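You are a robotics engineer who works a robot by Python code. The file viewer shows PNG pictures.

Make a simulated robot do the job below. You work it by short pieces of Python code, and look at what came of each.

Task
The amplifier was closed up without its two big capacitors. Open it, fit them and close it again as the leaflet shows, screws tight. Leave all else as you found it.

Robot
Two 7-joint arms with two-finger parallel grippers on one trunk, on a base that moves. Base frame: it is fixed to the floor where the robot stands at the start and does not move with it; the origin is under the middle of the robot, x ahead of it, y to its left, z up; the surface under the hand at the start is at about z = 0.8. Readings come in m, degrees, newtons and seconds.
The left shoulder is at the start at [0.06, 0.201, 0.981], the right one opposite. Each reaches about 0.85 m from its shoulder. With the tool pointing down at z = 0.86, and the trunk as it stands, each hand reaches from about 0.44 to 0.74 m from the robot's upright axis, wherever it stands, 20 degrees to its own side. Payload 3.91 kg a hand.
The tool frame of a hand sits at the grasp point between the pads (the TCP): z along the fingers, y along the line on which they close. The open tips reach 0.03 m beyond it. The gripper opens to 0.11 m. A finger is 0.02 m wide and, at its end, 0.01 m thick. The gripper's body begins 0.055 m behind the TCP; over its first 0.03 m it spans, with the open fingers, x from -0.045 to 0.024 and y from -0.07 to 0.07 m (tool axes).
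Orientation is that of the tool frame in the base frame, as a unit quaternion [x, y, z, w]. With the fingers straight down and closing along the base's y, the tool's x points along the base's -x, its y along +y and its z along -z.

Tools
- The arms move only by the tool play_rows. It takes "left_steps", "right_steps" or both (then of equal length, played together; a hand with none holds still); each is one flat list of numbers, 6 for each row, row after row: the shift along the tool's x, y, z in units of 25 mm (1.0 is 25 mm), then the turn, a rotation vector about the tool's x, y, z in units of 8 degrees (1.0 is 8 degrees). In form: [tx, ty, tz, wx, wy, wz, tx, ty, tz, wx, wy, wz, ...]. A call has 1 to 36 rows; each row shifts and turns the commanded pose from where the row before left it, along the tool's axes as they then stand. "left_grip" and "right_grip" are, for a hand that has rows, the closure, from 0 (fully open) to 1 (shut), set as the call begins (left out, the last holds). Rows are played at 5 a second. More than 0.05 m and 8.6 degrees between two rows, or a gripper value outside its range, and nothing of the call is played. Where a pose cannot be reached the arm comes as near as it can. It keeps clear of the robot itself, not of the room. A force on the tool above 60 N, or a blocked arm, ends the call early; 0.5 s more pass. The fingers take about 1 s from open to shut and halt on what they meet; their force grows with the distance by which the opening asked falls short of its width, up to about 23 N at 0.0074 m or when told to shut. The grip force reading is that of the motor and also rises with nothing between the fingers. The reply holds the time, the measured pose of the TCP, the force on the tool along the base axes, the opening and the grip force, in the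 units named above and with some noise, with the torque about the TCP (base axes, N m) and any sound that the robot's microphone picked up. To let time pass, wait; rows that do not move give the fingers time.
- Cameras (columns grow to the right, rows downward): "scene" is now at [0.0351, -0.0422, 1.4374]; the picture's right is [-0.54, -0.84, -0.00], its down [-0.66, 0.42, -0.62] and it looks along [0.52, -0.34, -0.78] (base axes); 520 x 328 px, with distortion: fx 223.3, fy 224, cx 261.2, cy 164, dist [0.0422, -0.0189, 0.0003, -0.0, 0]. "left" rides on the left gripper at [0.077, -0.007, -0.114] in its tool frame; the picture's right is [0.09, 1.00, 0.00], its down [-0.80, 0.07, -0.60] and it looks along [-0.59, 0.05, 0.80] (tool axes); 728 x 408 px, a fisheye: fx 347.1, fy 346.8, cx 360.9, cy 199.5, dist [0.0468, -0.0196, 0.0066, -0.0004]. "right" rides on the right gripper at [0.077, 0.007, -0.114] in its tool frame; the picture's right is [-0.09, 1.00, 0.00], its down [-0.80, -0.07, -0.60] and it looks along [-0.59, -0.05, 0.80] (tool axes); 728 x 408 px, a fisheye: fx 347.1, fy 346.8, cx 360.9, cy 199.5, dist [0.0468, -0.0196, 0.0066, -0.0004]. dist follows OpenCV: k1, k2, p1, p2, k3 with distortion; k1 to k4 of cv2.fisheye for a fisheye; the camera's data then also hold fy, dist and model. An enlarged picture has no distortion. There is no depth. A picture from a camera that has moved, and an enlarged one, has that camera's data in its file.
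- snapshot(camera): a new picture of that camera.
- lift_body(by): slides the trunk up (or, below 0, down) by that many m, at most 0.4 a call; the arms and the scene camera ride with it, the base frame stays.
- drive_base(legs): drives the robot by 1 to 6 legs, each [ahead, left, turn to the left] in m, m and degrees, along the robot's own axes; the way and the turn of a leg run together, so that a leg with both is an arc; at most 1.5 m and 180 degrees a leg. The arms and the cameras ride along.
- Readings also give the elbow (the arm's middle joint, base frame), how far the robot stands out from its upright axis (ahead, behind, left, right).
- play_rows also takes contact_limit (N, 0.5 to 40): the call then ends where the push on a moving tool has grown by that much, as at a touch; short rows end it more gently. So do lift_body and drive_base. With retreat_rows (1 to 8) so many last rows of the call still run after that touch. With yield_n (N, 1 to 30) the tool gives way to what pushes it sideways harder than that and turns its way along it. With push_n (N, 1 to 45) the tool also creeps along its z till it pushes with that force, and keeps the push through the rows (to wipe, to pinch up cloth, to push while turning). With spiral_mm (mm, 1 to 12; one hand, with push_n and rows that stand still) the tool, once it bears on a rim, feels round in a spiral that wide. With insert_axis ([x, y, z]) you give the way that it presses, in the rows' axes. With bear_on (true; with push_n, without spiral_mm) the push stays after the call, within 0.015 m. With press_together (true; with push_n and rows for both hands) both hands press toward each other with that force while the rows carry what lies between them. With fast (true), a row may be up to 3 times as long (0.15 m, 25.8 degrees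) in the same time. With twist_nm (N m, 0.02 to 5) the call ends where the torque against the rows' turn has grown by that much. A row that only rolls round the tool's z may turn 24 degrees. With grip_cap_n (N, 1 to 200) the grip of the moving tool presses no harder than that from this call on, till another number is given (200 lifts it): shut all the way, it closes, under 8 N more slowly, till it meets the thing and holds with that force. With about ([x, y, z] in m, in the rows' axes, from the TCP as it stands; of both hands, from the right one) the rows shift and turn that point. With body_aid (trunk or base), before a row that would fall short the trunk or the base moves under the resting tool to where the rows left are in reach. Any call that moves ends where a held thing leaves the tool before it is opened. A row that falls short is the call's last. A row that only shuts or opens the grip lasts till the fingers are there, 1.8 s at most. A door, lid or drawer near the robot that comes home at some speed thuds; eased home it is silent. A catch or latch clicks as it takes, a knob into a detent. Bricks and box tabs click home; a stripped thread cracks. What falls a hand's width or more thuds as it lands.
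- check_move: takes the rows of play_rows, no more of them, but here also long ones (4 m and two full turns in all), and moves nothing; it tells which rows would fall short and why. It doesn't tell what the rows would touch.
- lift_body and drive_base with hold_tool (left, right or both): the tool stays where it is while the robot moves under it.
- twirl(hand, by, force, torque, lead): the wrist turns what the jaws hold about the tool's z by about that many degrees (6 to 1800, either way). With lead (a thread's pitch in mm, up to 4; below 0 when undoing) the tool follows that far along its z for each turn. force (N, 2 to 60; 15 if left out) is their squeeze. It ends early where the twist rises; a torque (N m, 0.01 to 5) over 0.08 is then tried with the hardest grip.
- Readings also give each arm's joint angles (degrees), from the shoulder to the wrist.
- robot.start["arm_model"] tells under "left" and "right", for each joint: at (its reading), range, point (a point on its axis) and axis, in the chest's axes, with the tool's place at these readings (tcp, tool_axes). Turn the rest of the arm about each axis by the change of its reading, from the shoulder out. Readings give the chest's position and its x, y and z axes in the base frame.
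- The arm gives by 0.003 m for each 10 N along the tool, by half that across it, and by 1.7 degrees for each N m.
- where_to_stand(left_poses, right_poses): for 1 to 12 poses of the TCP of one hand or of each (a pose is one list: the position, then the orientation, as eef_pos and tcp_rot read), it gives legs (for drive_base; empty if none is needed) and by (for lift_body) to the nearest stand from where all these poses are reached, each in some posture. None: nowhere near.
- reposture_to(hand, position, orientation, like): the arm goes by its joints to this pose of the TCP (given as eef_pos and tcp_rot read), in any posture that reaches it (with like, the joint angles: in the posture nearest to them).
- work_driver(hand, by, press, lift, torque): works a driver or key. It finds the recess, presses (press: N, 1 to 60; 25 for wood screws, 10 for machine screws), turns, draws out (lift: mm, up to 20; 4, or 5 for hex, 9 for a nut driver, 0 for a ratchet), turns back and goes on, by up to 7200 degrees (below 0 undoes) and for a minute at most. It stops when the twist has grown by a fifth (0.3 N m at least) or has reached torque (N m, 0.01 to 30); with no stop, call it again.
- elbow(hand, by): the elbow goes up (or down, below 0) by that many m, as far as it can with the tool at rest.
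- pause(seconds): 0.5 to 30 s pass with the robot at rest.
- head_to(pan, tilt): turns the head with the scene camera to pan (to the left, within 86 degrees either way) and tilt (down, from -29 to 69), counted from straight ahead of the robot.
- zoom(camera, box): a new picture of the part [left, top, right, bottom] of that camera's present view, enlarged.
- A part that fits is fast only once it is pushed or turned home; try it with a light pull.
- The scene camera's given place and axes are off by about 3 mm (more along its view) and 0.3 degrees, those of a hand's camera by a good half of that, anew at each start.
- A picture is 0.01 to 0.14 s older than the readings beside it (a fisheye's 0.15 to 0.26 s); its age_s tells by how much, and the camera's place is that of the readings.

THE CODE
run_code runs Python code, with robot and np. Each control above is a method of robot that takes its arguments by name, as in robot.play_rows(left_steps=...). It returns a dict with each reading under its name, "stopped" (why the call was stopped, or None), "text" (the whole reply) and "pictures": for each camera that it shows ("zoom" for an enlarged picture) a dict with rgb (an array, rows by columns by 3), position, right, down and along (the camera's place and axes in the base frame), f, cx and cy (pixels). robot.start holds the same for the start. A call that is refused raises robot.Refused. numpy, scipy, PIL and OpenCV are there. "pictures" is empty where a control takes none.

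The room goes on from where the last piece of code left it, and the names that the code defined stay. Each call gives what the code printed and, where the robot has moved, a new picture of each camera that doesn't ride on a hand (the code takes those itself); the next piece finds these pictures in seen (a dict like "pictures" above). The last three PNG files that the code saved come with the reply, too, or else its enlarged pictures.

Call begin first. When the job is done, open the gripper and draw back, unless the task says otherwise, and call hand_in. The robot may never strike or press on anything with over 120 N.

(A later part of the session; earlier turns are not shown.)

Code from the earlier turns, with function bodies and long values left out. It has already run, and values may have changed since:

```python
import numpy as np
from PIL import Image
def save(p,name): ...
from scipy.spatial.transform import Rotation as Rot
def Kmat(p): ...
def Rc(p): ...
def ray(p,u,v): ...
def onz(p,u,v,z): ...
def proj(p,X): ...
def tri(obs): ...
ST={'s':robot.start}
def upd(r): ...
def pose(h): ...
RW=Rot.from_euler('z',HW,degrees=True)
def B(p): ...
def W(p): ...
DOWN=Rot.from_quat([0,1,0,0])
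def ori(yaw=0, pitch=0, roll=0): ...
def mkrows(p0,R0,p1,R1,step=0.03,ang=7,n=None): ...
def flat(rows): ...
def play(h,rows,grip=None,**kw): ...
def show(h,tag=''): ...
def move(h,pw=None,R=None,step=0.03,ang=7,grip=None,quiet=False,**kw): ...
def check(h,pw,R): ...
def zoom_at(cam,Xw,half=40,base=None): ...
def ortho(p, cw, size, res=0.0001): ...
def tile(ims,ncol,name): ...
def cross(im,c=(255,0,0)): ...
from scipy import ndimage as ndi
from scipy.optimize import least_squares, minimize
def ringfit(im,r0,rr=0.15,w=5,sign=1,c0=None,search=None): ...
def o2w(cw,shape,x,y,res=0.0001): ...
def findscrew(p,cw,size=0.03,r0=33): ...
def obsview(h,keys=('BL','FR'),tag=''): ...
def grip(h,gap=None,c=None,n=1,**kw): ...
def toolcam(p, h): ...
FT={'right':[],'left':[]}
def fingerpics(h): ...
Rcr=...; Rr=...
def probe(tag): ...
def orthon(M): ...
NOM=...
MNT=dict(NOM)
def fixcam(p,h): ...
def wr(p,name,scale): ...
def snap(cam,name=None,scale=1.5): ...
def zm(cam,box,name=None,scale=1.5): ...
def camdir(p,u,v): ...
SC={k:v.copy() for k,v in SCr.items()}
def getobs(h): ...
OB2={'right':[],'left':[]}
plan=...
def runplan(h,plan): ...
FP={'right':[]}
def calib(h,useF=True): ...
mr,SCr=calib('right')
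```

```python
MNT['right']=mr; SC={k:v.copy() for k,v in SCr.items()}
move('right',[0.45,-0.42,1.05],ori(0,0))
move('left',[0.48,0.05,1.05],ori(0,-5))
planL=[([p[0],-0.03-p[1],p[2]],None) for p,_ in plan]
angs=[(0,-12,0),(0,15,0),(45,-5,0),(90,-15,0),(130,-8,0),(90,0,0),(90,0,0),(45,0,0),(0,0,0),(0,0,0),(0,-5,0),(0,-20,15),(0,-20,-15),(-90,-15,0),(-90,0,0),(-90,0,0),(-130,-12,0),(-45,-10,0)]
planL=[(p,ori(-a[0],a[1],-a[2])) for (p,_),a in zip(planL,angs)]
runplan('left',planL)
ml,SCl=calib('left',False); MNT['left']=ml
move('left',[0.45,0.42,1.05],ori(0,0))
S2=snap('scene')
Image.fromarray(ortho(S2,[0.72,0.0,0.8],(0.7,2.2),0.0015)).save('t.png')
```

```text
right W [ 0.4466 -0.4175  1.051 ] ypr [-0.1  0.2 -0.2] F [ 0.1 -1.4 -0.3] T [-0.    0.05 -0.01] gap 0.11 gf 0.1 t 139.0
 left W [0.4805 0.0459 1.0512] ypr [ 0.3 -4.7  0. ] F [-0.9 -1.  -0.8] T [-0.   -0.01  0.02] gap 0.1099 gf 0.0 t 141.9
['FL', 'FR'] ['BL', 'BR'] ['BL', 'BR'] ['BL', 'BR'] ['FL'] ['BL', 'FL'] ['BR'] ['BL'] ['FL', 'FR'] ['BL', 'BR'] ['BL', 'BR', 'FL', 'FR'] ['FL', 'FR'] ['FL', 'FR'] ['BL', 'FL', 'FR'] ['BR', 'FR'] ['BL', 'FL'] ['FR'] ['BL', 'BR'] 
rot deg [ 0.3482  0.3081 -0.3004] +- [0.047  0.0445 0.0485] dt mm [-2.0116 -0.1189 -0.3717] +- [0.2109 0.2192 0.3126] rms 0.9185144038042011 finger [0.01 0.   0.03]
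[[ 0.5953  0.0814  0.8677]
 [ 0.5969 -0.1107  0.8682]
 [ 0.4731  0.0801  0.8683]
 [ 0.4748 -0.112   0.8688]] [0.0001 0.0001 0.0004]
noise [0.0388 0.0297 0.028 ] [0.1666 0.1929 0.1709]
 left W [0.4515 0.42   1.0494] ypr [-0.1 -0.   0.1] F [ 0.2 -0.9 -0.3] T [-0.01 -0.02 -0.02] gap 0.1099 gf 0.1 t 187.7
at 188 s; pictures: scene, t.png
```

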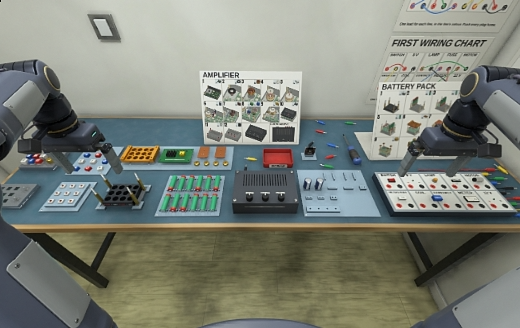

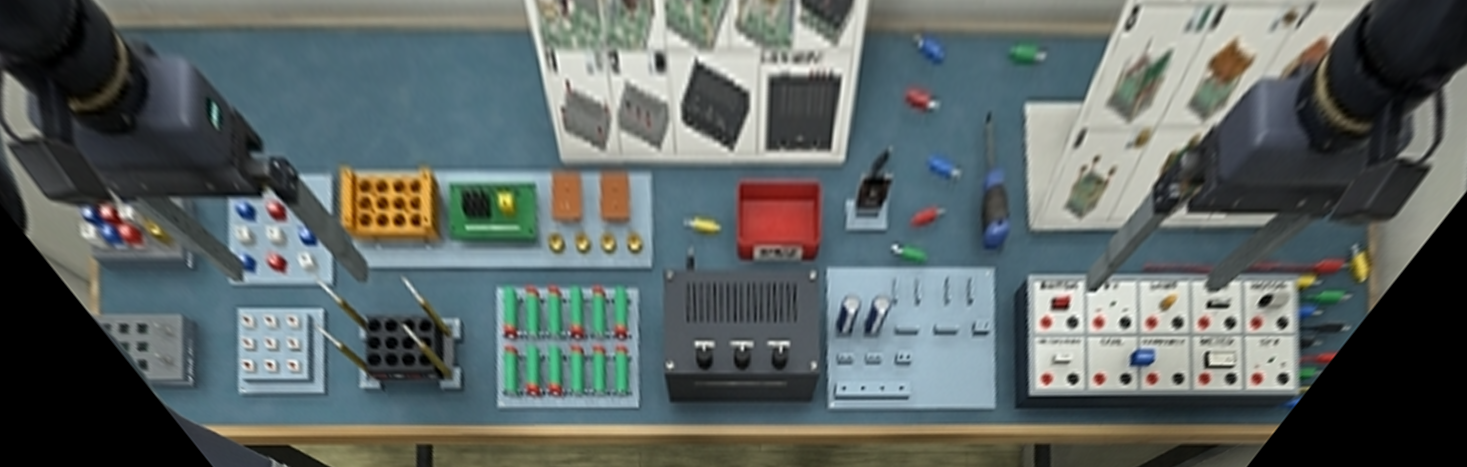

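```python
upd(robot.head_to(pan=15,tilt=66)); S3=snap('scene','a.png',2)
print(ST['s']['stands out'])
for n,(u,v) in dict(footL1=(103,283),footL2=(30,243),footR=(418,285)).items(): print(n,W(onz(S2,u,v,0.0)))
upd(robot.head_to(pan=35,tilt=50)); S4=snap('scene','b.png',2)
```

```text
[0.5, 0.287, 0.49, 0.488]
footL1 [0.5095 0.9336 0.    ]
footL2 [0.7583 1.5391 0.    ]
footR [ 0.4988 -0.9195  0.    ]
at 190 s; pictures: scene, a.png, b.png
```

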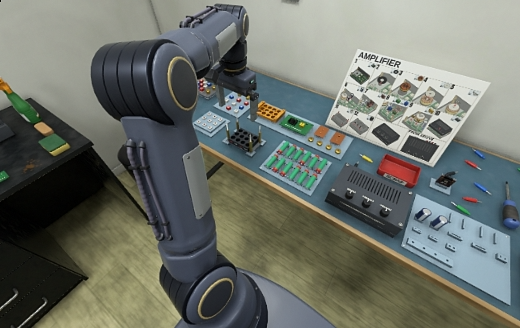

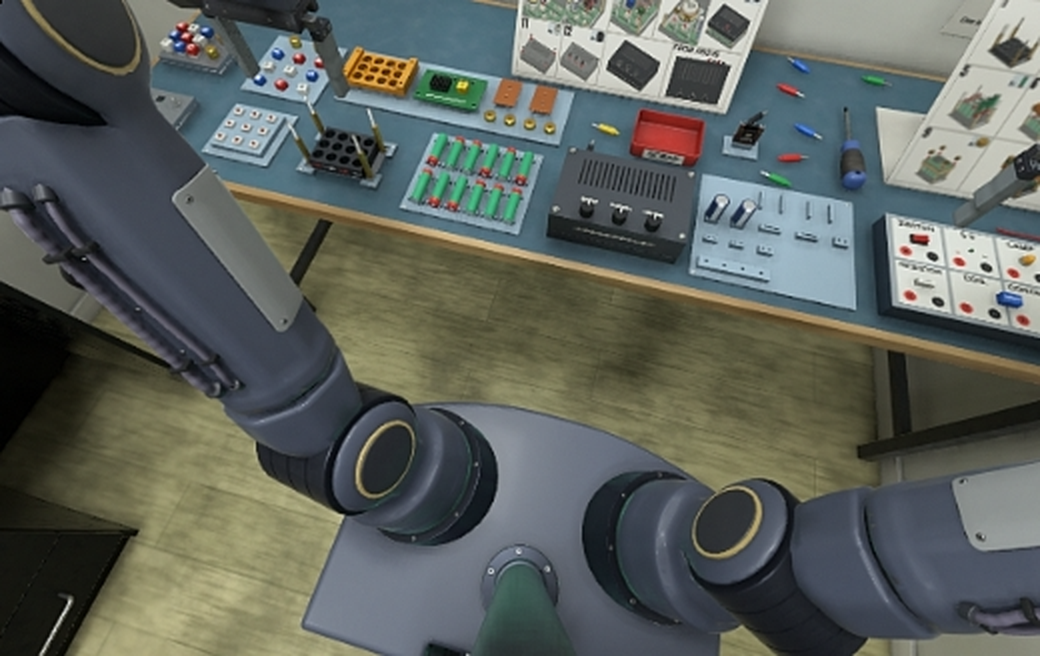

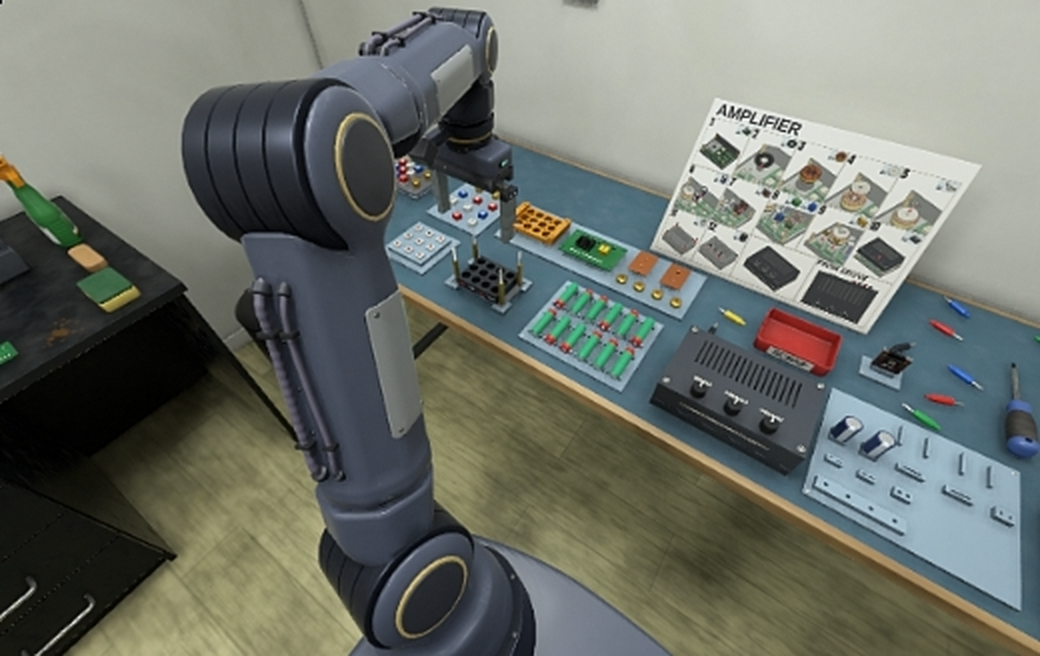

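```python
print('cab floor corner',W(onz(S4,176/2,557/2,0.05)),W(onz(S3,137/2,532/2,0.05)),tri([(S4,88,278.5),(S3,68.5,266)]))
for zz in(0.7,0.8,0.9): print('bench corner',zz,W(onz(S4,187/2,290/2,zz)),W(onz(S4,0,400/2,zz)),W(onz(S4,57/2,196/2,zz)))
for zz in(0.75,0.8,0.85): print('chest front',zz,W(onz(S3,570/2,422/2,zz)),W(onz(S2,260,319,zz)))
upd(robot.head_to(pan=0,tilt=50))
move('right',[0.52,-0.015,1.02],ori(0,-10)); upd(robot.pause(seconds=0.5))
P=snap('right'); K1=zoom_at('right',[0.483,-0.015,0.88],120,P)
move('right',[0.52,-0.10,0.97],ori(60,0)); upd(robot.pause(seconds=0.5))
P=snap('right'); K2=zoom_at('right',[0.483,-0.015,0.88],120,P)
tile([ortho(K1,[0.483,-0.015,0.883],(0.05,0.15)),ortho(K2,[0.483,-0.015,0.883],(0.05,0.15))],1,'t.png')
wr(K2,'a.png',1.3)
```

```text
cab floor corner [-0.249   1.0298  0.05  ] [-0.2467  1.0358  0.05  ] (array([0.1798, 0.9063, 0.2331]), array([0.0009, 0.0009]))
bench corner 0.7 [0.1979 1.0917 0.7   ] [-0.158   1.0999  0.7   ] [0.1948 1.7357 0.7   ]
bench corner 0.8 [0.1759 0.95   0.8   ] [-0.1318  0.9571  0.8   ] [0.1732 1.507  0.8   ]
bench corner 0.9 [0.154  0.8084 0.9   ] [-0.1056  0.8144  0.9   ] [0.1517 1.2782 0.9   ]
chest front 0.75 [ 0.1859 -0.0165  0.75  ] [0.1855 0.0031 0.75  ]
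chest front 0.8 [ 0.1742 -0.0141  0.8   ] [0.1761 0.0028 0.8   ]
chest front 0.85 [ 0.1626 -0.0118  0.85  ] [0.1666 0.0026 0.85  ]
 right W [ 0.52   -0.015   1.0198] ypr [ -0.  -10.1   0. ] F [ 0.1 -0.  -0.2] T [0.03 0.03 0.02] gap 0.11 gf 0.2 t 195.4
 right W [ 0.5204 -0.1002  0.9708] ypr [60.5 -0.1  0.3] F [0.1 0.8 0.5] T [0.01 0.03 0.06] gap 0.11 gf 0.1 t 198.2
at 199 s; pictures: scene, t.png, a.png
```

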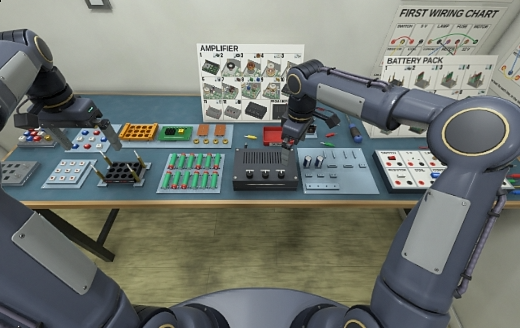

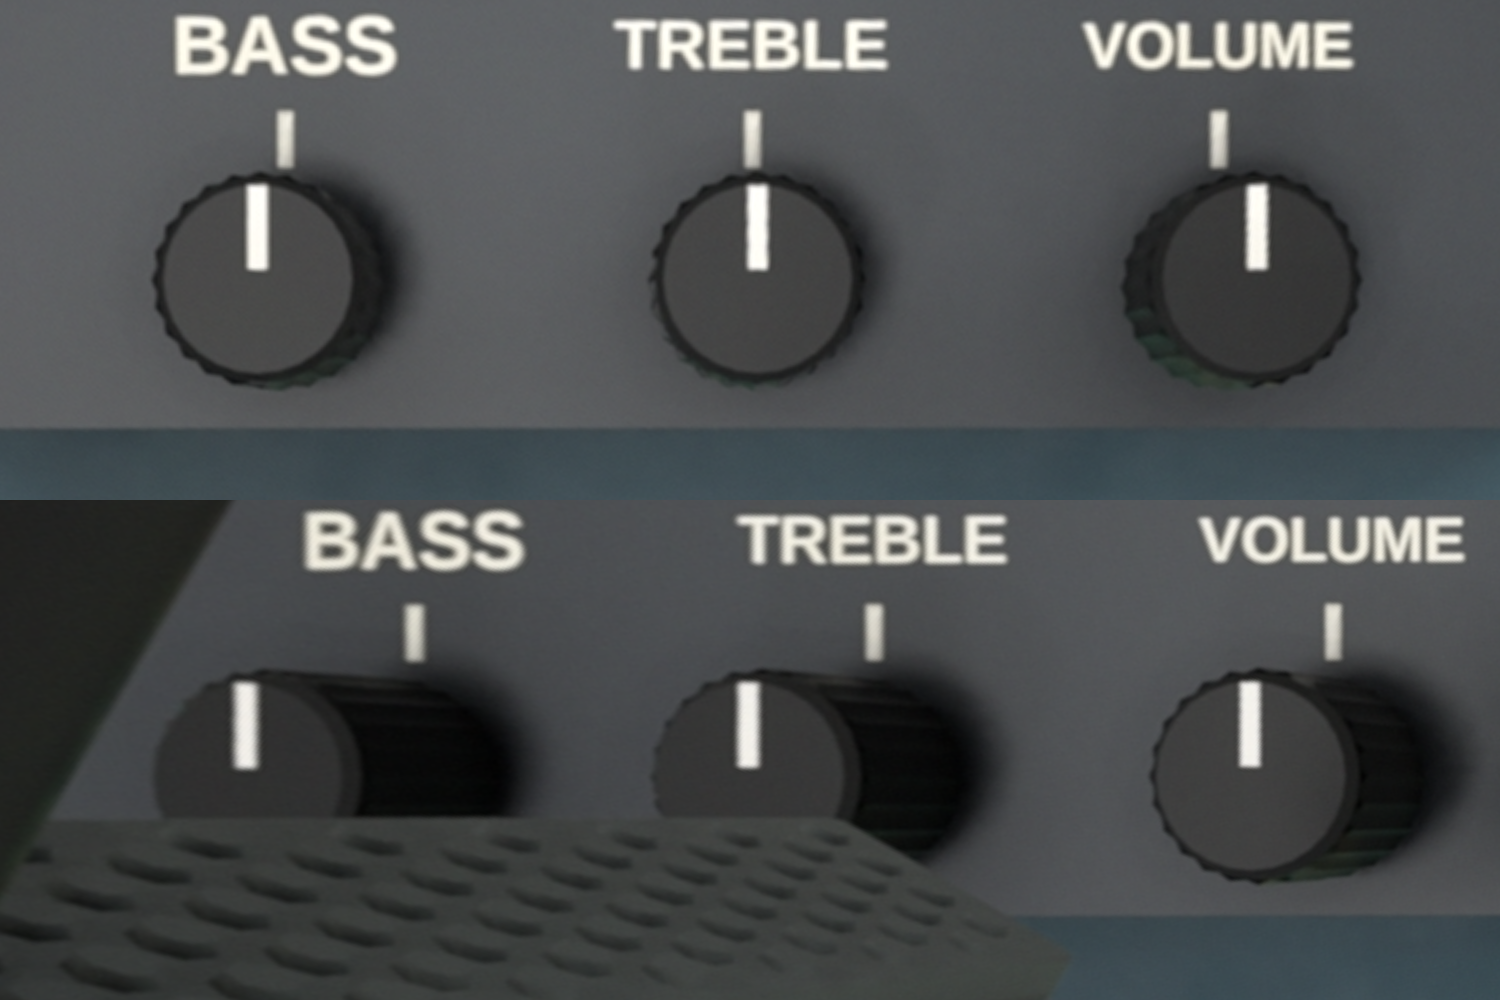

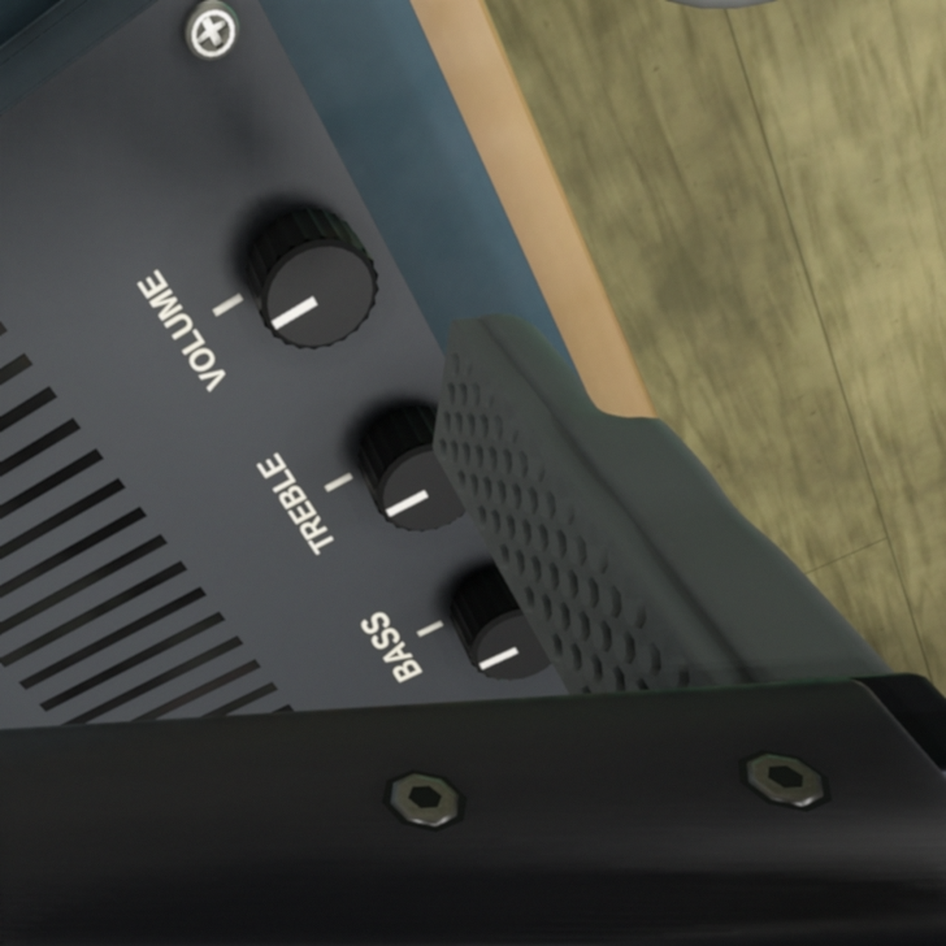

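```python
def triW(obs):
    # obs: (picture, a point in W on the ray)
    X,e=tri([(p,*proj(p,B(x))[0]) for p,x in obs]); return W(X),np.round(e*1000,2)
cw=[0.483,-0.015,0.883];sh=(500,1500)
for n,a,b in [('bass ptr end',(257,269),(245,268)),('treb',(757,269),(748,268)),('vol',(1257,269),(1249,266)),('tickB',(285,111),(414,104)),('tickT',(752,111),(874,104)),('tickV',(1218,111),(1333,104))]:
    print(n,triW([(K1,o2w(cw,sh,*a)),(K2,o2w(cw,sh,*b))]))
print(o2w(cw,sh,257,279),o2w(cw,sh,757,279),o2w(cw,sh,1257,279))
move('right',[0.56,-0.25,1.0],ori(0,-8)); upd(robot.pause(seconds=0.5))
M1=snap('right','r.png'); M1z=zoom_at('right',[0.54,-0.25,0.81],150,M1)
move('right',[0.55,-0.22,0.97],ori(70,0)); upd(robot.pause(seconds=0.5))
M2=snap('right'); M2z=zoom_at('right',[0.54,-0.22,0.81],150,M2)
tile([ortho(M1z,[0.55,-0.26,0.81],(0.22,0.27),0.0003),ortho(M2z,[0.55,-0.26,0.81],(0.22,0.27),0.0003)],2,'t.png');
```

```text
bass ptr end (array([0.481 , 0.034 , 0.8844]), array([0.08, 0.08]))
treb (array([ 0.4811, -0.0157,  0.8841]), array([0.08, 0.08]))
vol (array([ 0.4812, -0.0655,  0.8841]), array([0.18, 0.18]))
tickB (array([0.4991, 0.0341, 0.8659]), array([0.12, 0.12]))
tickT (array([ 0.4992, -0.0157,  0.8657]), array([0.12, 0.12]))
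tickV (array([ 0.4992, -0.0654,  0.8655]), array([0.11, 0.11]))
[0.48   0.0343 0.883 ] [ 0.48   -0.0158  0.883 ] [ 0.48   -0.0658  0.883 ]
 right W [ 0.5592 -0.2521  0.9992] ypr [ 0.1 -7.8  0.2] F [-1.   0.7  0.2] T [-0.02  0.02  0.01] gap 0.11 gf 0.0 t 201.2
 right W [ 0.5512 -0.2186  0.9711] ypr [70.   0.   0.1] F [ 0.6 -0.3  0.5] T [-0.03 -0.01  0.01] gap 0.11 gf 0.0 t 204.4
at 205 s; pictures: scene, r.png, t.png
```

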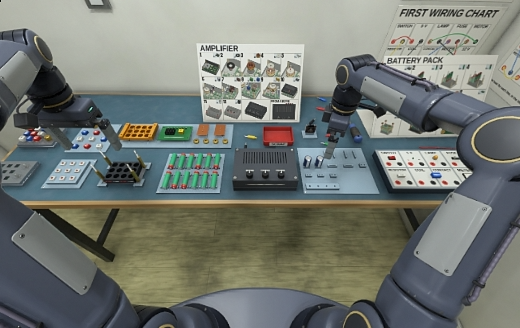

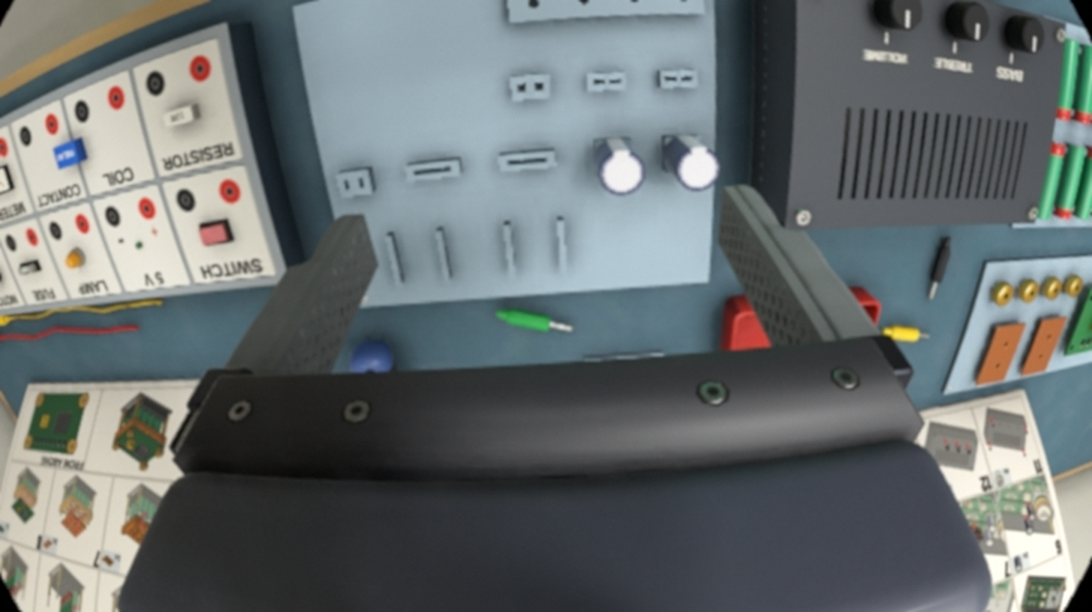

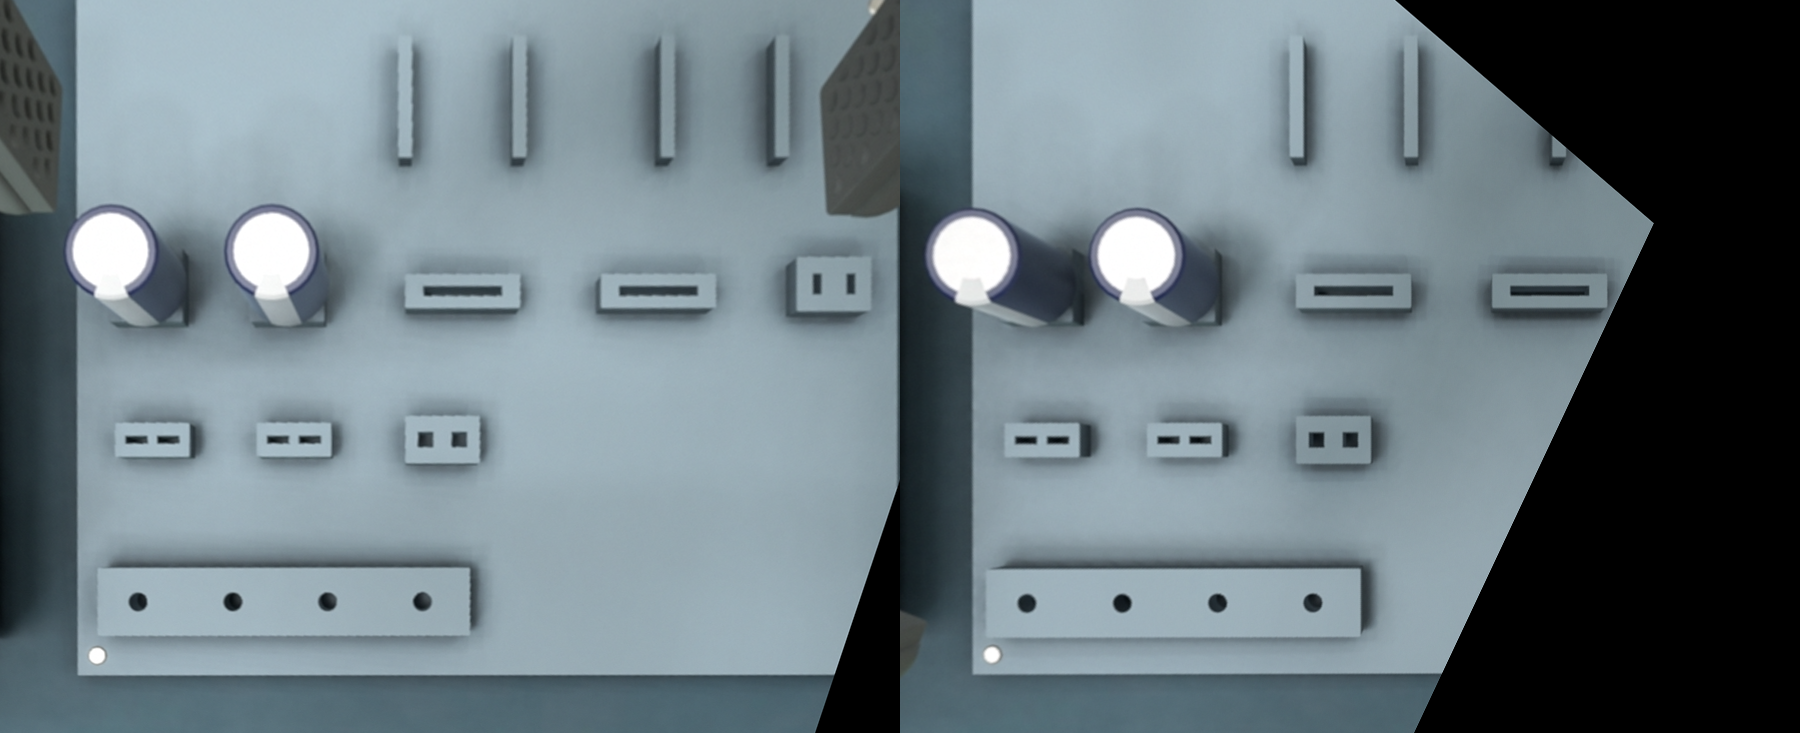

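```python
cw=[0.55,-0.26,0.81];sh=(733,900);f=lambda x,y:o2w(cw,sh,x,y,0.0003)
for n,a,b in [('h1',(138,601.5),(127,603)),('h2',(233,601.5),(222.5,603)),('h3',(327.5,601.5),(317.5,603)),('h4',(422,601.5),(413,602.5)),('matcorner',(78,675),(73,674)),('cap1',(111,250),(72,255)),('cap2',(272,250),(236,255))]:
    print(n,triW([(M1z,f(*a)),(M2z,f(*b))]))
def fine(h,pw,R=None,tol=0.0003,atol=0.35,n=5,quiet=False,**kw):
    # go to a pose and repeat small corrections until the reading is near
    for i in range(n):
        p,R0=pose(h);R1=R0 if R is None else R
        e=np.linalg.norm(B(pw)-p);a=np.degrees((R0.inv()*R1).magnitude())
        if e<tol and a<atol: break
        r=move(h,pw,R1 if a>=atol*0.6 else R0,quiet=True,**kw)
        if r['stopped']: break
    if not quiet: show(h,'fine%d'%i)
KN={'B':np.array([0.4801,0.0341]),'T':np.array([0.4801,-0.0157]),'V':np.array([0.4801,-0.0655])}
move('right',[*KN['V'],0.95],ori(0,0),grip=1-0.036/0.11)
fine('right',[*KN['V'],0.925],ori(0,0))
upd(robot.pause(seconds=0.5)); P=snap('right'); z=zoom_at('right',[*KN['V'],0.884],60,P); wr(z,'a.png',1.2)
Image.fromarray(cross(ortho(z,[*KN['V'],0.8842],0.04))).save('t.png')
```

```text
h1 (array([ 0.4806, -0.1701,  0.8244]), array([0.46, 0.46]))
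h2 (array([ 0.4807, -0.1973,  0.8246]), array([0.47, 0.47]))
h3 (array([ 0.4807, -0.2243,  0.8247]), array([0.48, 0.48]))
h4 (array([ 0.4806, -0.2513,  0.8237]), array([0.52, 0.52]))
matcorner (array([ 0.4584, -0.1501,  0.8154]), array([0.46, 0.46]))
cap1 (array([ 0.5716, -0.1722,  0.8586]), array([0.34, 0.34]))
cap2 (array([ 0.5712, -0.2131,  0.8602]), array([0.38, 0.38]))
 right W [ 0.4791 -0.0648  0.9495] ypr [ 0.   0.  -0.2] F [-0.3  0.2 -0.4] T [-0.01  0.   -0.03] gap 0.0362 gf 0.1 t 207.4
fine4 right W [ 0.4819 -0.0659  0.9248] ypr [ 0.1  0.  -0.1] F [0.2 0.5 1.3] T [ 0.02  0.05 -0.01] gap 0.0362 gf 0.0 t 210.8
at 211 s; pictures: scene, a.png, t.png
```

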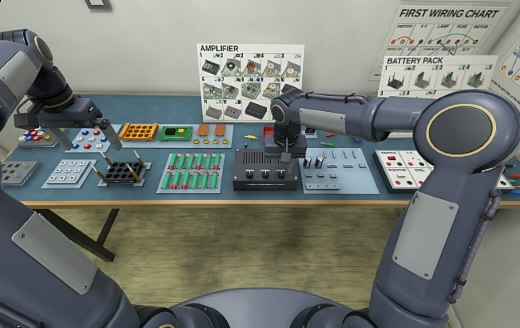

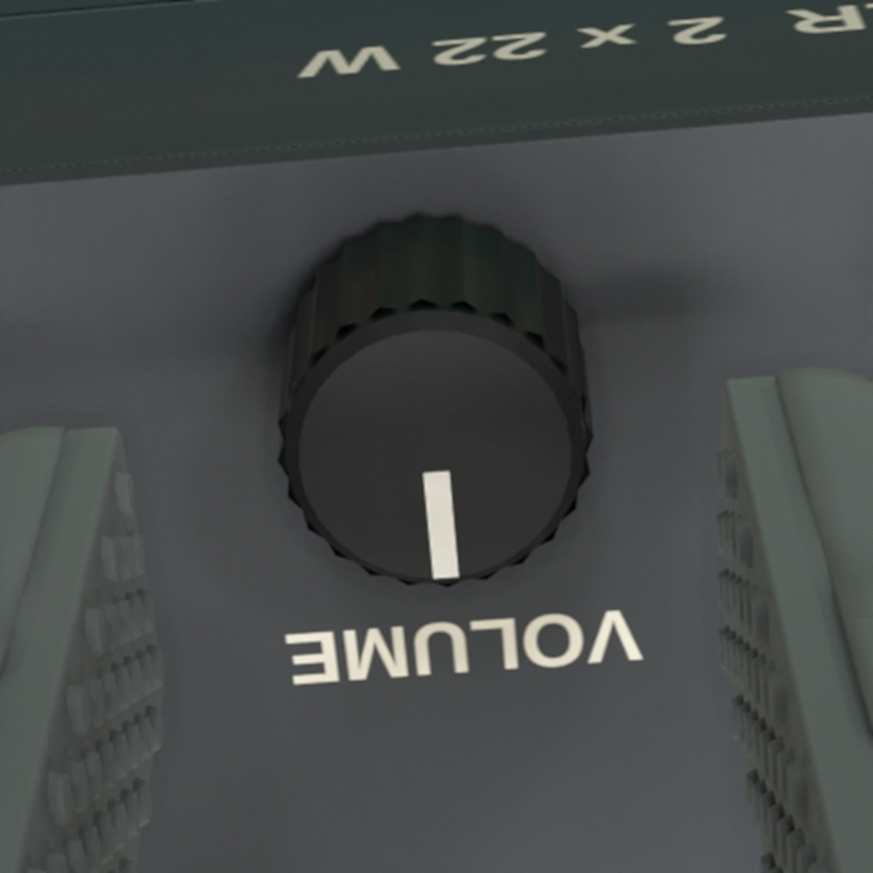

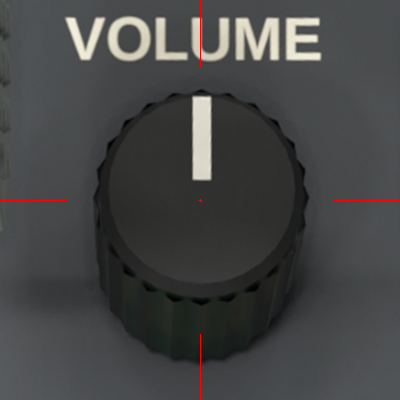

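```python
def ptr(p,cw):
    im=ortho(p,cw,0.03);g=im.astype(float).mean(2);m=(g>150);m[:35]=False
    lab,n=ndi.label(m);k=1+np.argmax(ndi.sum(m,lab,range(1,n+1)));y,x=ndi.center_of_mass(lab==k);return o2w(cw,im.shape,x,y)
P0=snap('right');u,v=proj(P0,B([*KN['V'],0.884]))[0];box=[u-50,v-40,u+50,v+40];z0=zm('right',box)
def truth():
    z=zm('right',box);q=dict(z0);q['rgb']=z['rgb'];return -ptr(q,[*KN['V'],0.8842])[:2]*1000
t0=truth();e0=W(pose('right')[0]);cum=np.zeros(3)
for d in [(0,0.2,0),(0,-0.2,0)]*3+[(0.4,0,0)]*3+[(-0.4,0,0)]*3+[(0,0,3),(0,0,-3)]*3:
    d=np.array(d)/1000;cum+=d;play('right',[list(ori(0).inv().apply(B(d))/0.025)+[0,0,0]]);upd(robot.pause(seconds=0.5))
    print(np.round(cum*1000,1),'read',np.round((W(pose('right')[0])-e0)*1000,1),'cam',np.round(truth()-t0,2),ST['s']['right_joint angles'],ST['s']['right_tcp_rot'])
```

```text
[0.  0.2 0. ] read [0. 0. 0.] cam [ 0. -0.] [-11.5, 37.4, 17.2, 88.7, -30.9, 68.0, 41.0] [0.211, 0.978, -0.001, 0.0]
[0. 0. 0.] read [0. 0. 0.] cam [ 0. -0.] [-11.5, 37.4, 17.2, 88.7, -30.9, 68.0, 41.0] [0.211, 0.978, -0.001, 0.0]
[0.  0.2 0. ] read [-2.1  0.8 -0.5] cam [-0.85  0.6 ] [-11.6, 37.2, 17.2, 88.9, -30.9, 68.0, 41.1] [0.211, 0.978, -0.001, 0.0]
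[0. 0. 0.] read [-2.1  0.8 -0.5] cam [-0.89  0.6 ] [-11.6, 37.3, 17.2, 88.9, -30.9, 68.0, 41.1] [0.211, 0.978, -0.001, 0.0]
[0.  0.2 0. ] read [-2.1  0.8 -0.5] cam [-0.86  0.6 ] [-11.6, 37.3, 17.2, 88.9, -30.9, 68.0, 41.1] [0.211, 0.978, -0.001, 0.0]
[0. 0. 0.] read [-2.1  0.8 -0.5] cam [-0.88  0.59] [-11.6, 37.3, 17.2, 88.9, -30.9, 68.0, 41.1] [0.211, 0.978, -0.001, 0.0]
[0.4 0.  0. ] read [-1.3  0.9  0. ] cam [0.25 0.14] [-11.5, 37.3, 17.2, 88.7, -30.9, 68.1, 41.0] [0.211, 0.978, -0.001, 0.0]
[0.8 0.  0. ] read [ 0.4  0.5 -0.5] cam [0.91 0.4 ] [-11.5, 37.5, 17.2, 88.5, -30.9, 68.1, 40.9] [0.211, 0.978, -0.001, 0.0]
[1.2 0.  0. ] read [ 0.4  0.6 -0.5] cam [0.9 0.4] [-11.5, 37.5, 17.2, 88.5, -30.9, 68.1, 40.9] [0.211, 0.978, -0.001, 0.0]
[0.8 0.  0. ] read [-0.7 -0.3  0.3] cam [ 0.04 -0.01] [-11.5, 37.3, 17.2, 88.7, -30.9, 68.1, 41.0] [0.211, 0.978, -0.001, 0.0]
[0.4 0.  0. ] read [-0.7 -0.3  0.2] cam [ 0. -0.] [-11.5, 37.3, 17.2, 88.7, -30.9, 68.1, 41.0] [0.211, 0.978, -0.001, 0.0]
[0. 0. 0.] read [-0.7 -0.3  0.2] cam [ 0.02 -0.  ] [-11.5, 37.3, 17.2, 88.7, -30.9, 68.1, 41.0] [0.211, 0.978, -0.001, 0.0]
[0. 0. 3.] read [-0.8  1.2  2.5] cam [1.47 0.2 ] [-11.6, 37.1, 17.3, 88.5, -30.7, 68.5, 40.9] [0.211, 0.978, -0.001, 0.0]
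[0. 0. 0.] read [-1.   0.2 -0.3] cam [-0.51 -0.08] [-11.5, 37.3, 17.1, 88.8, -30.9, 68.0, 41.0] [0.211, 0.978, -0.001, 0.0]
[0. 0. 3.] read [-0.4 -0.3  3.8] cam [ 1.48 -0.51] [-11.6, 37.0, 17.2, 88.6, -30.7, 68.5, 40.8] [0.211, 0.978, -0.001, 0.0]
[0. 0. 0.] read [-0.7  0.2  0.1] cam [-0.4 -0.2] [-11.6, 37.2, 17.1, 88.8, -30.8, 68.0, 40.9] [0.211, 0.978, -0.001, 0.0]
[0. 0. 3.] read [-1.8  1.1  3.5] cam [1.26 0.42] [-11.7, 37.0, 17.2, 88.5, -30.7, 68.5, 40.9] [0.211, 0.978, -0.001, 0.0]
[0. 0. 0.] read [-0.  -0.2 -0.9] cam [-0.74  0.1 ] [-11.6, 37.2, 17.0, 88.8, -30.8, 68.0, 41.0] [0.211, 0.978, -0.001, 0.0]
at 228 s; pictures: scene, 598_zoom.png, 601_zoom.png, 604_zoom.png
```

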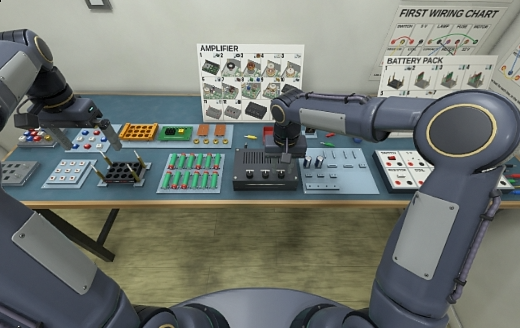

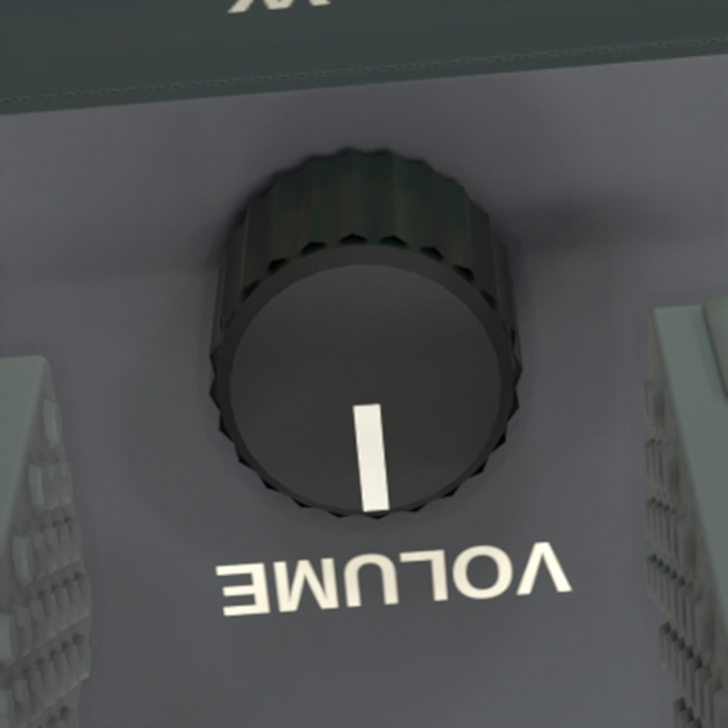

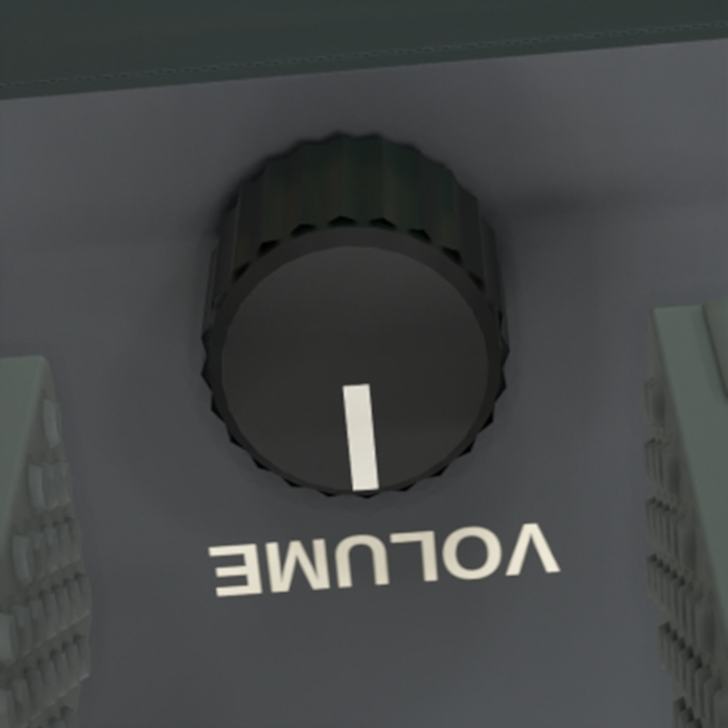

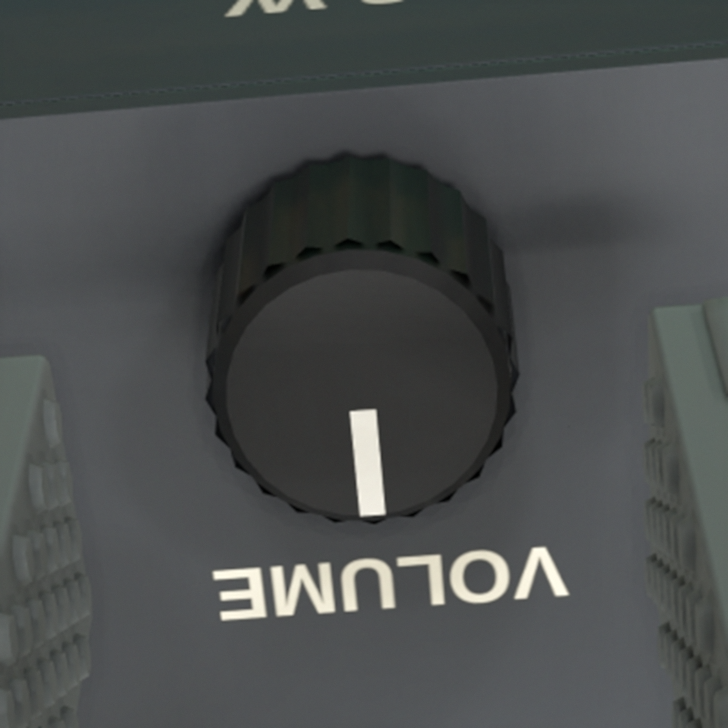

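```python
EST={}
def resync(h):
    p,R=pose(h);EST[h]=[p,R,1.0]
for h in('left','right'): resync(h)
def advance(h,rows,about=None):
    p,R,v=EST[h]
    for r in rows:
        r=np.array(r,float);a=np.zeros(3) if about is None else np.array(about)
        q=p+R.apply(a)+R.apply(r[:3]*0.025);R=R*Rot.from_rotvec(r[3:]*8,degrees=True);p=q-R.apply(a)
    EST[h]=[p,R,v]
def fuse(h):
    p,R,v=EST[h];pm,Rm=pose(h);F=np.linalg.norm(ST['s'][h+'_force'])
    if np.linalg.norm(pm-p)>0.003+0.0004*F or np.degrees((R.inv()*Rm).magnitude())>1.5+0.1*F: print('(resync',h,np.round(W(pm-p)*1000,1),')');resync(h);return
    if F>3.5: return
    v+=0.06;k=v/(v+1);EST[h]=[p+k*(pm-p),R*Rot.from_rotvec(k*(R.inv()*Rm).as_rotvec()),v*(1-k)]
def play(h,rows,grip=None,**kw):
    a={h+'_steps':flat(rows)}
    if grip is not None: a[h+'_grip']=float(grip)
    r=upd(robot.play_rows(**a,**kw))
    if r['stopped']: print('STOPPED:',r['stopped'])
    if r['stopped'] or any(k in kw for k in('yield_n','push_n')): resync(h)
    else:
        advance(h,rows,kw.get('about'))
        if np.abs(rows).sum()>0.03: fuse(h)
    for ln in r['text'].split('\n'):
        if any(w in ln.lower() for w in('sound','heard','click','thud','crack','short')): print('  >>',ln)
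    return r
def best(h):
    pm,Rm=pose(h);p,R,v=EST[h]
    if np.linalg.norm(pm-p)>0.002 or np.linalg.norm(ST['s'][h+'_force'])>3.5: return pm,Rm
    return p+0.5*(pm-p),R*Rot.from_rotvec(0.8*(R.inv()*Rm).as_rotvec())
def fixcam(p,h):
    if h not in MNT: return p
    q=dict(p);pp,R=best(h);t,M=MNT[h];Rm=R.as_matrix()@M
    assert np.linalg.norm(Rm-Rc(p))<0.04 and np.linalg.norm(pp+R.apply(t)-p['position'])<0.01,(Rm,Rc(p),pp+R.apply(t),p['position'])
    q['position']=pp+R.apply(t);q['right'],q['down'],q['along']=Rm.T;q['tcp']=(pp,R);q['hand']=h
    return q
def move(h,pw=None,R=None,step=0.03,ang=7,grip=None,quiet=False,**kw):
    p0,R0,_=EST[h]; p1=p0 if pw is None else B(pw); R1=R0 if R is None else R
    rows=mkrows(p0,R0,p1,R1,step,ang)
    for i in range(0,len(rows),36):
        r=play(h,rows[i:i+36],grip,**kw)
        if r['stopped']: break
    if not quiet: show(h)
    return r
def rel(h,d,**kw): return move(h,W(EST[h][0])+np.array(d,float),**kw)
def wait(t=0.5): return upd(robot.pause(seconds=t))
def force(h): wait(0.5); return np.round(W(ST['s'][h+'_force']),2)
KN={k:v+[0.0004,0] for k,v in KN.items()}
for zz in(0.93,0.92,0.91): move('right',[*KN['V'],zz],ori(0))
move('right',[*KN['V'],0.8995],ori(0),step=0.005,contact_limit=5)
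r=grip('right',c=1); show('right'); print(force('right'))
for i in range(4):
    r=rel('right',[0,0,0.001],quiet=True); print(W(pose('right')[0]),force('right'),ST['s']['right_finger_gap'])
    if abs(ST['s']['right_force'][2])>8: break
P=snap('right'); z=zoom_at('right',[*KN['V'],0.875],70,P); wr(z,'a.png',1.2)
```

```text
right W [ 0.4796 -0.0644  0.9308] ypr [ 0.1  0.  -0.1] F [-0.8  0.2 -0.2] T [-0.04 -0.01  0.  ] gap 0.0362 gf 0.1 t 228.7
 right W [ 0.479  -0.0663  0.92  ] ypr [ 0.1 -0.1 -0.2] F [-0.4 -0.4 -0.4] T [ 0.   -0.01 -0.01] gap 0.0362 gf 0.0 t 229.2
 right W [ 0.4794 -0.0658  0.9098] ypr [-0.4 -0.2  0.2] F [0.1 0.  0.5] T [ 0.01 -0.   -0.02] gap 0.0362 gf 0.0 t 229.8
 right W [ 0.4797 -0.0643  0.8993] ypr [ 0.1 -0.   0.1] F [ 0.  -0.1  0. ] T [0.01 0.02 0.01] gap 0.0362 gf 0.1 t 230.9
 right W [ 0.4802 -0.0643  0.9004] ypr [0.2 0.1 0. ] F [-0.  -1.9  0.1] T [-0.05  0.02 -0.06] gap 0.0216 gf 23.7 t 231.7
[-0.05 -2.55 -0.3 ]
[ 0.4802 -0.0643  0.9004] [ 0.18 -1.13 -3.5 ] 0.0216
[ 0.4802 -0.0642  0.9004] [ 0.74 -0.43 -7.1 ] 0.0216
[ 0.4802 -0.0643  0.9004] [-0.7  -0.87  0.  ] 0.0216
[ 0.4788 -0.0654  0.9021] [0.82 0.37 0.  ] 0.0216
at 236 s; pictures: scene, a.png
```

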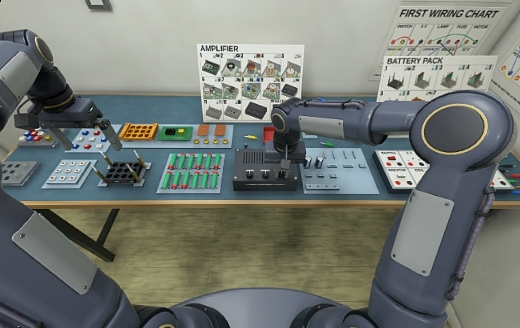

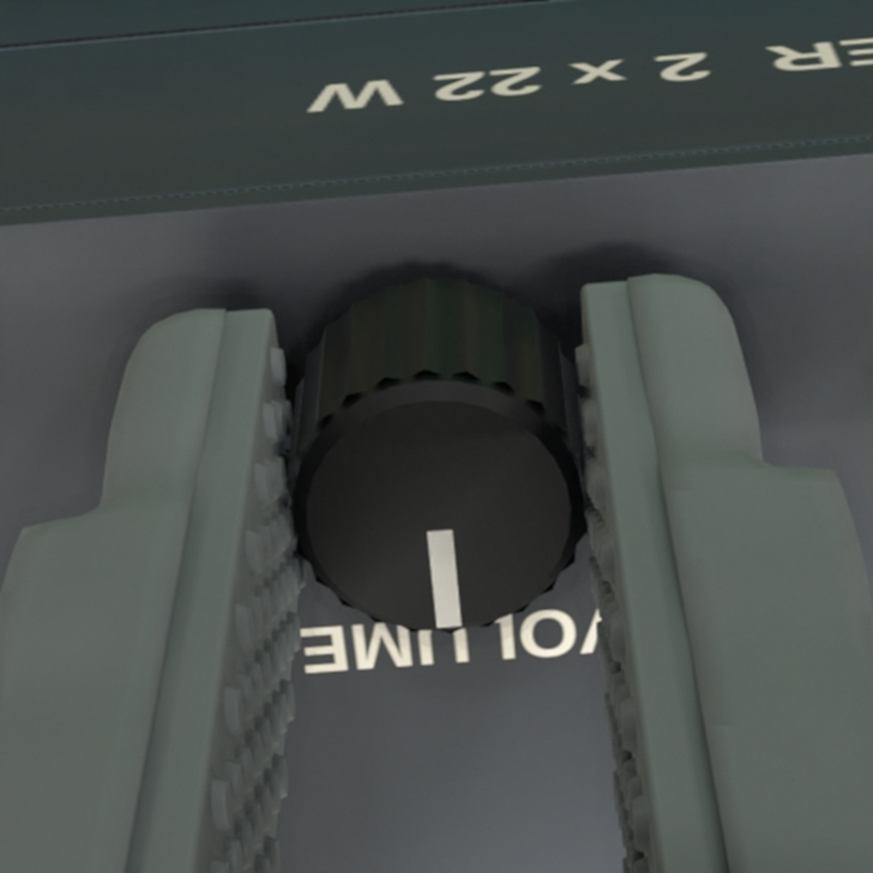

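```python
rel('right',[0,0,0.016],step=0.002,contact_limit=6)
rel('right',[0,0,0.03],step=0.01)
P=snap('right'); z=zoom_at('right',[*KN['V'],0.875],70,P); wr(z,'a.png',1.2)
KP={'V':np.array([0.482,-0.375]),'T':np.array([0.482,-0.325]),'B':np.array([0.53,-0.35])}
move('right',[*KP['V'],0.95],ori(0))
move('right',[*KP['V'],0.865],ori(0),step=0.02)
r=move('right',[*KP['V'],0.825],ori(0),step=0.002,contact_limit=2.5); print(r['text'][:300]); print(force('right'))
P=snap('right'); z=zoom_at('right',[*KP['V'],0.815],70,P); wr(z,'b.png',1.2)
```

```text
right W [ 0.4801 -0.0655  0.919 ] ypr [0.2 0.2 0.2] F [-0.3  0.5 -0.6] T [0.   0.   0.02] gap 0.0216 gf 22.8 t 238.0
 right W [ 0.4795 -0.0647  0.9491] ypr [0.2 0.3 0.2] F [ 0.5 -0.6 -0.7] T [ 0.   -0.01  0.01] gap 0.0216 gf 23.0 t 239.2
 right W [ 0.4811 -0.3736  0.9511] ypr [-0.2  0.1 -0.1] F [-0.1  0.8 -0.6] T [-0.04  0.01  0.05] gap 0.0216 gf 23.1 t 242.5
 right W [ 0.4801 -0.3747  0.8675] ypr [-0.2  0.  -0.1] F [-0.6 -0.5 -0.2] T [-0.02 -0.06 -0.03] gap 0.0216 gf 23.3 t 244.0
STOPPED: stopped in row 16 (right hand): the force on the tool changed by as much as was asked; the commanded pose now lies on the row's line, as far along as the tool got
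 right W [ 0.4799 -0.3743  0.8396] ypr [-0.2  0.  -0.1] F [-0.5  0.8  0.7] T [0.02 0.01 0.  ] gap 0.0216 gf 23.0 t 247.6
time: 247.6
left_eef_pos: [0.5852, 0.1955, 1.051]
left_tcp_rot: [0.212, 0.977, 0.001, 0.001]
left_force: [0.3, -0.4, 0.0]
left_ft_torque: [0.02, 0.04, 0.0]
left_finger_gap: 0.1099
left_gripper_force: 0.1
left_joint angles: [-6.8, 17.8, -31.7, 72.5, -9.2, 84.0, -22.6]
left_elbow: [0.271, 0.2061, 1.28
[-1.09 -0.5   0.  ]
at 248 s; pictures: scene, a.png, b.png
```

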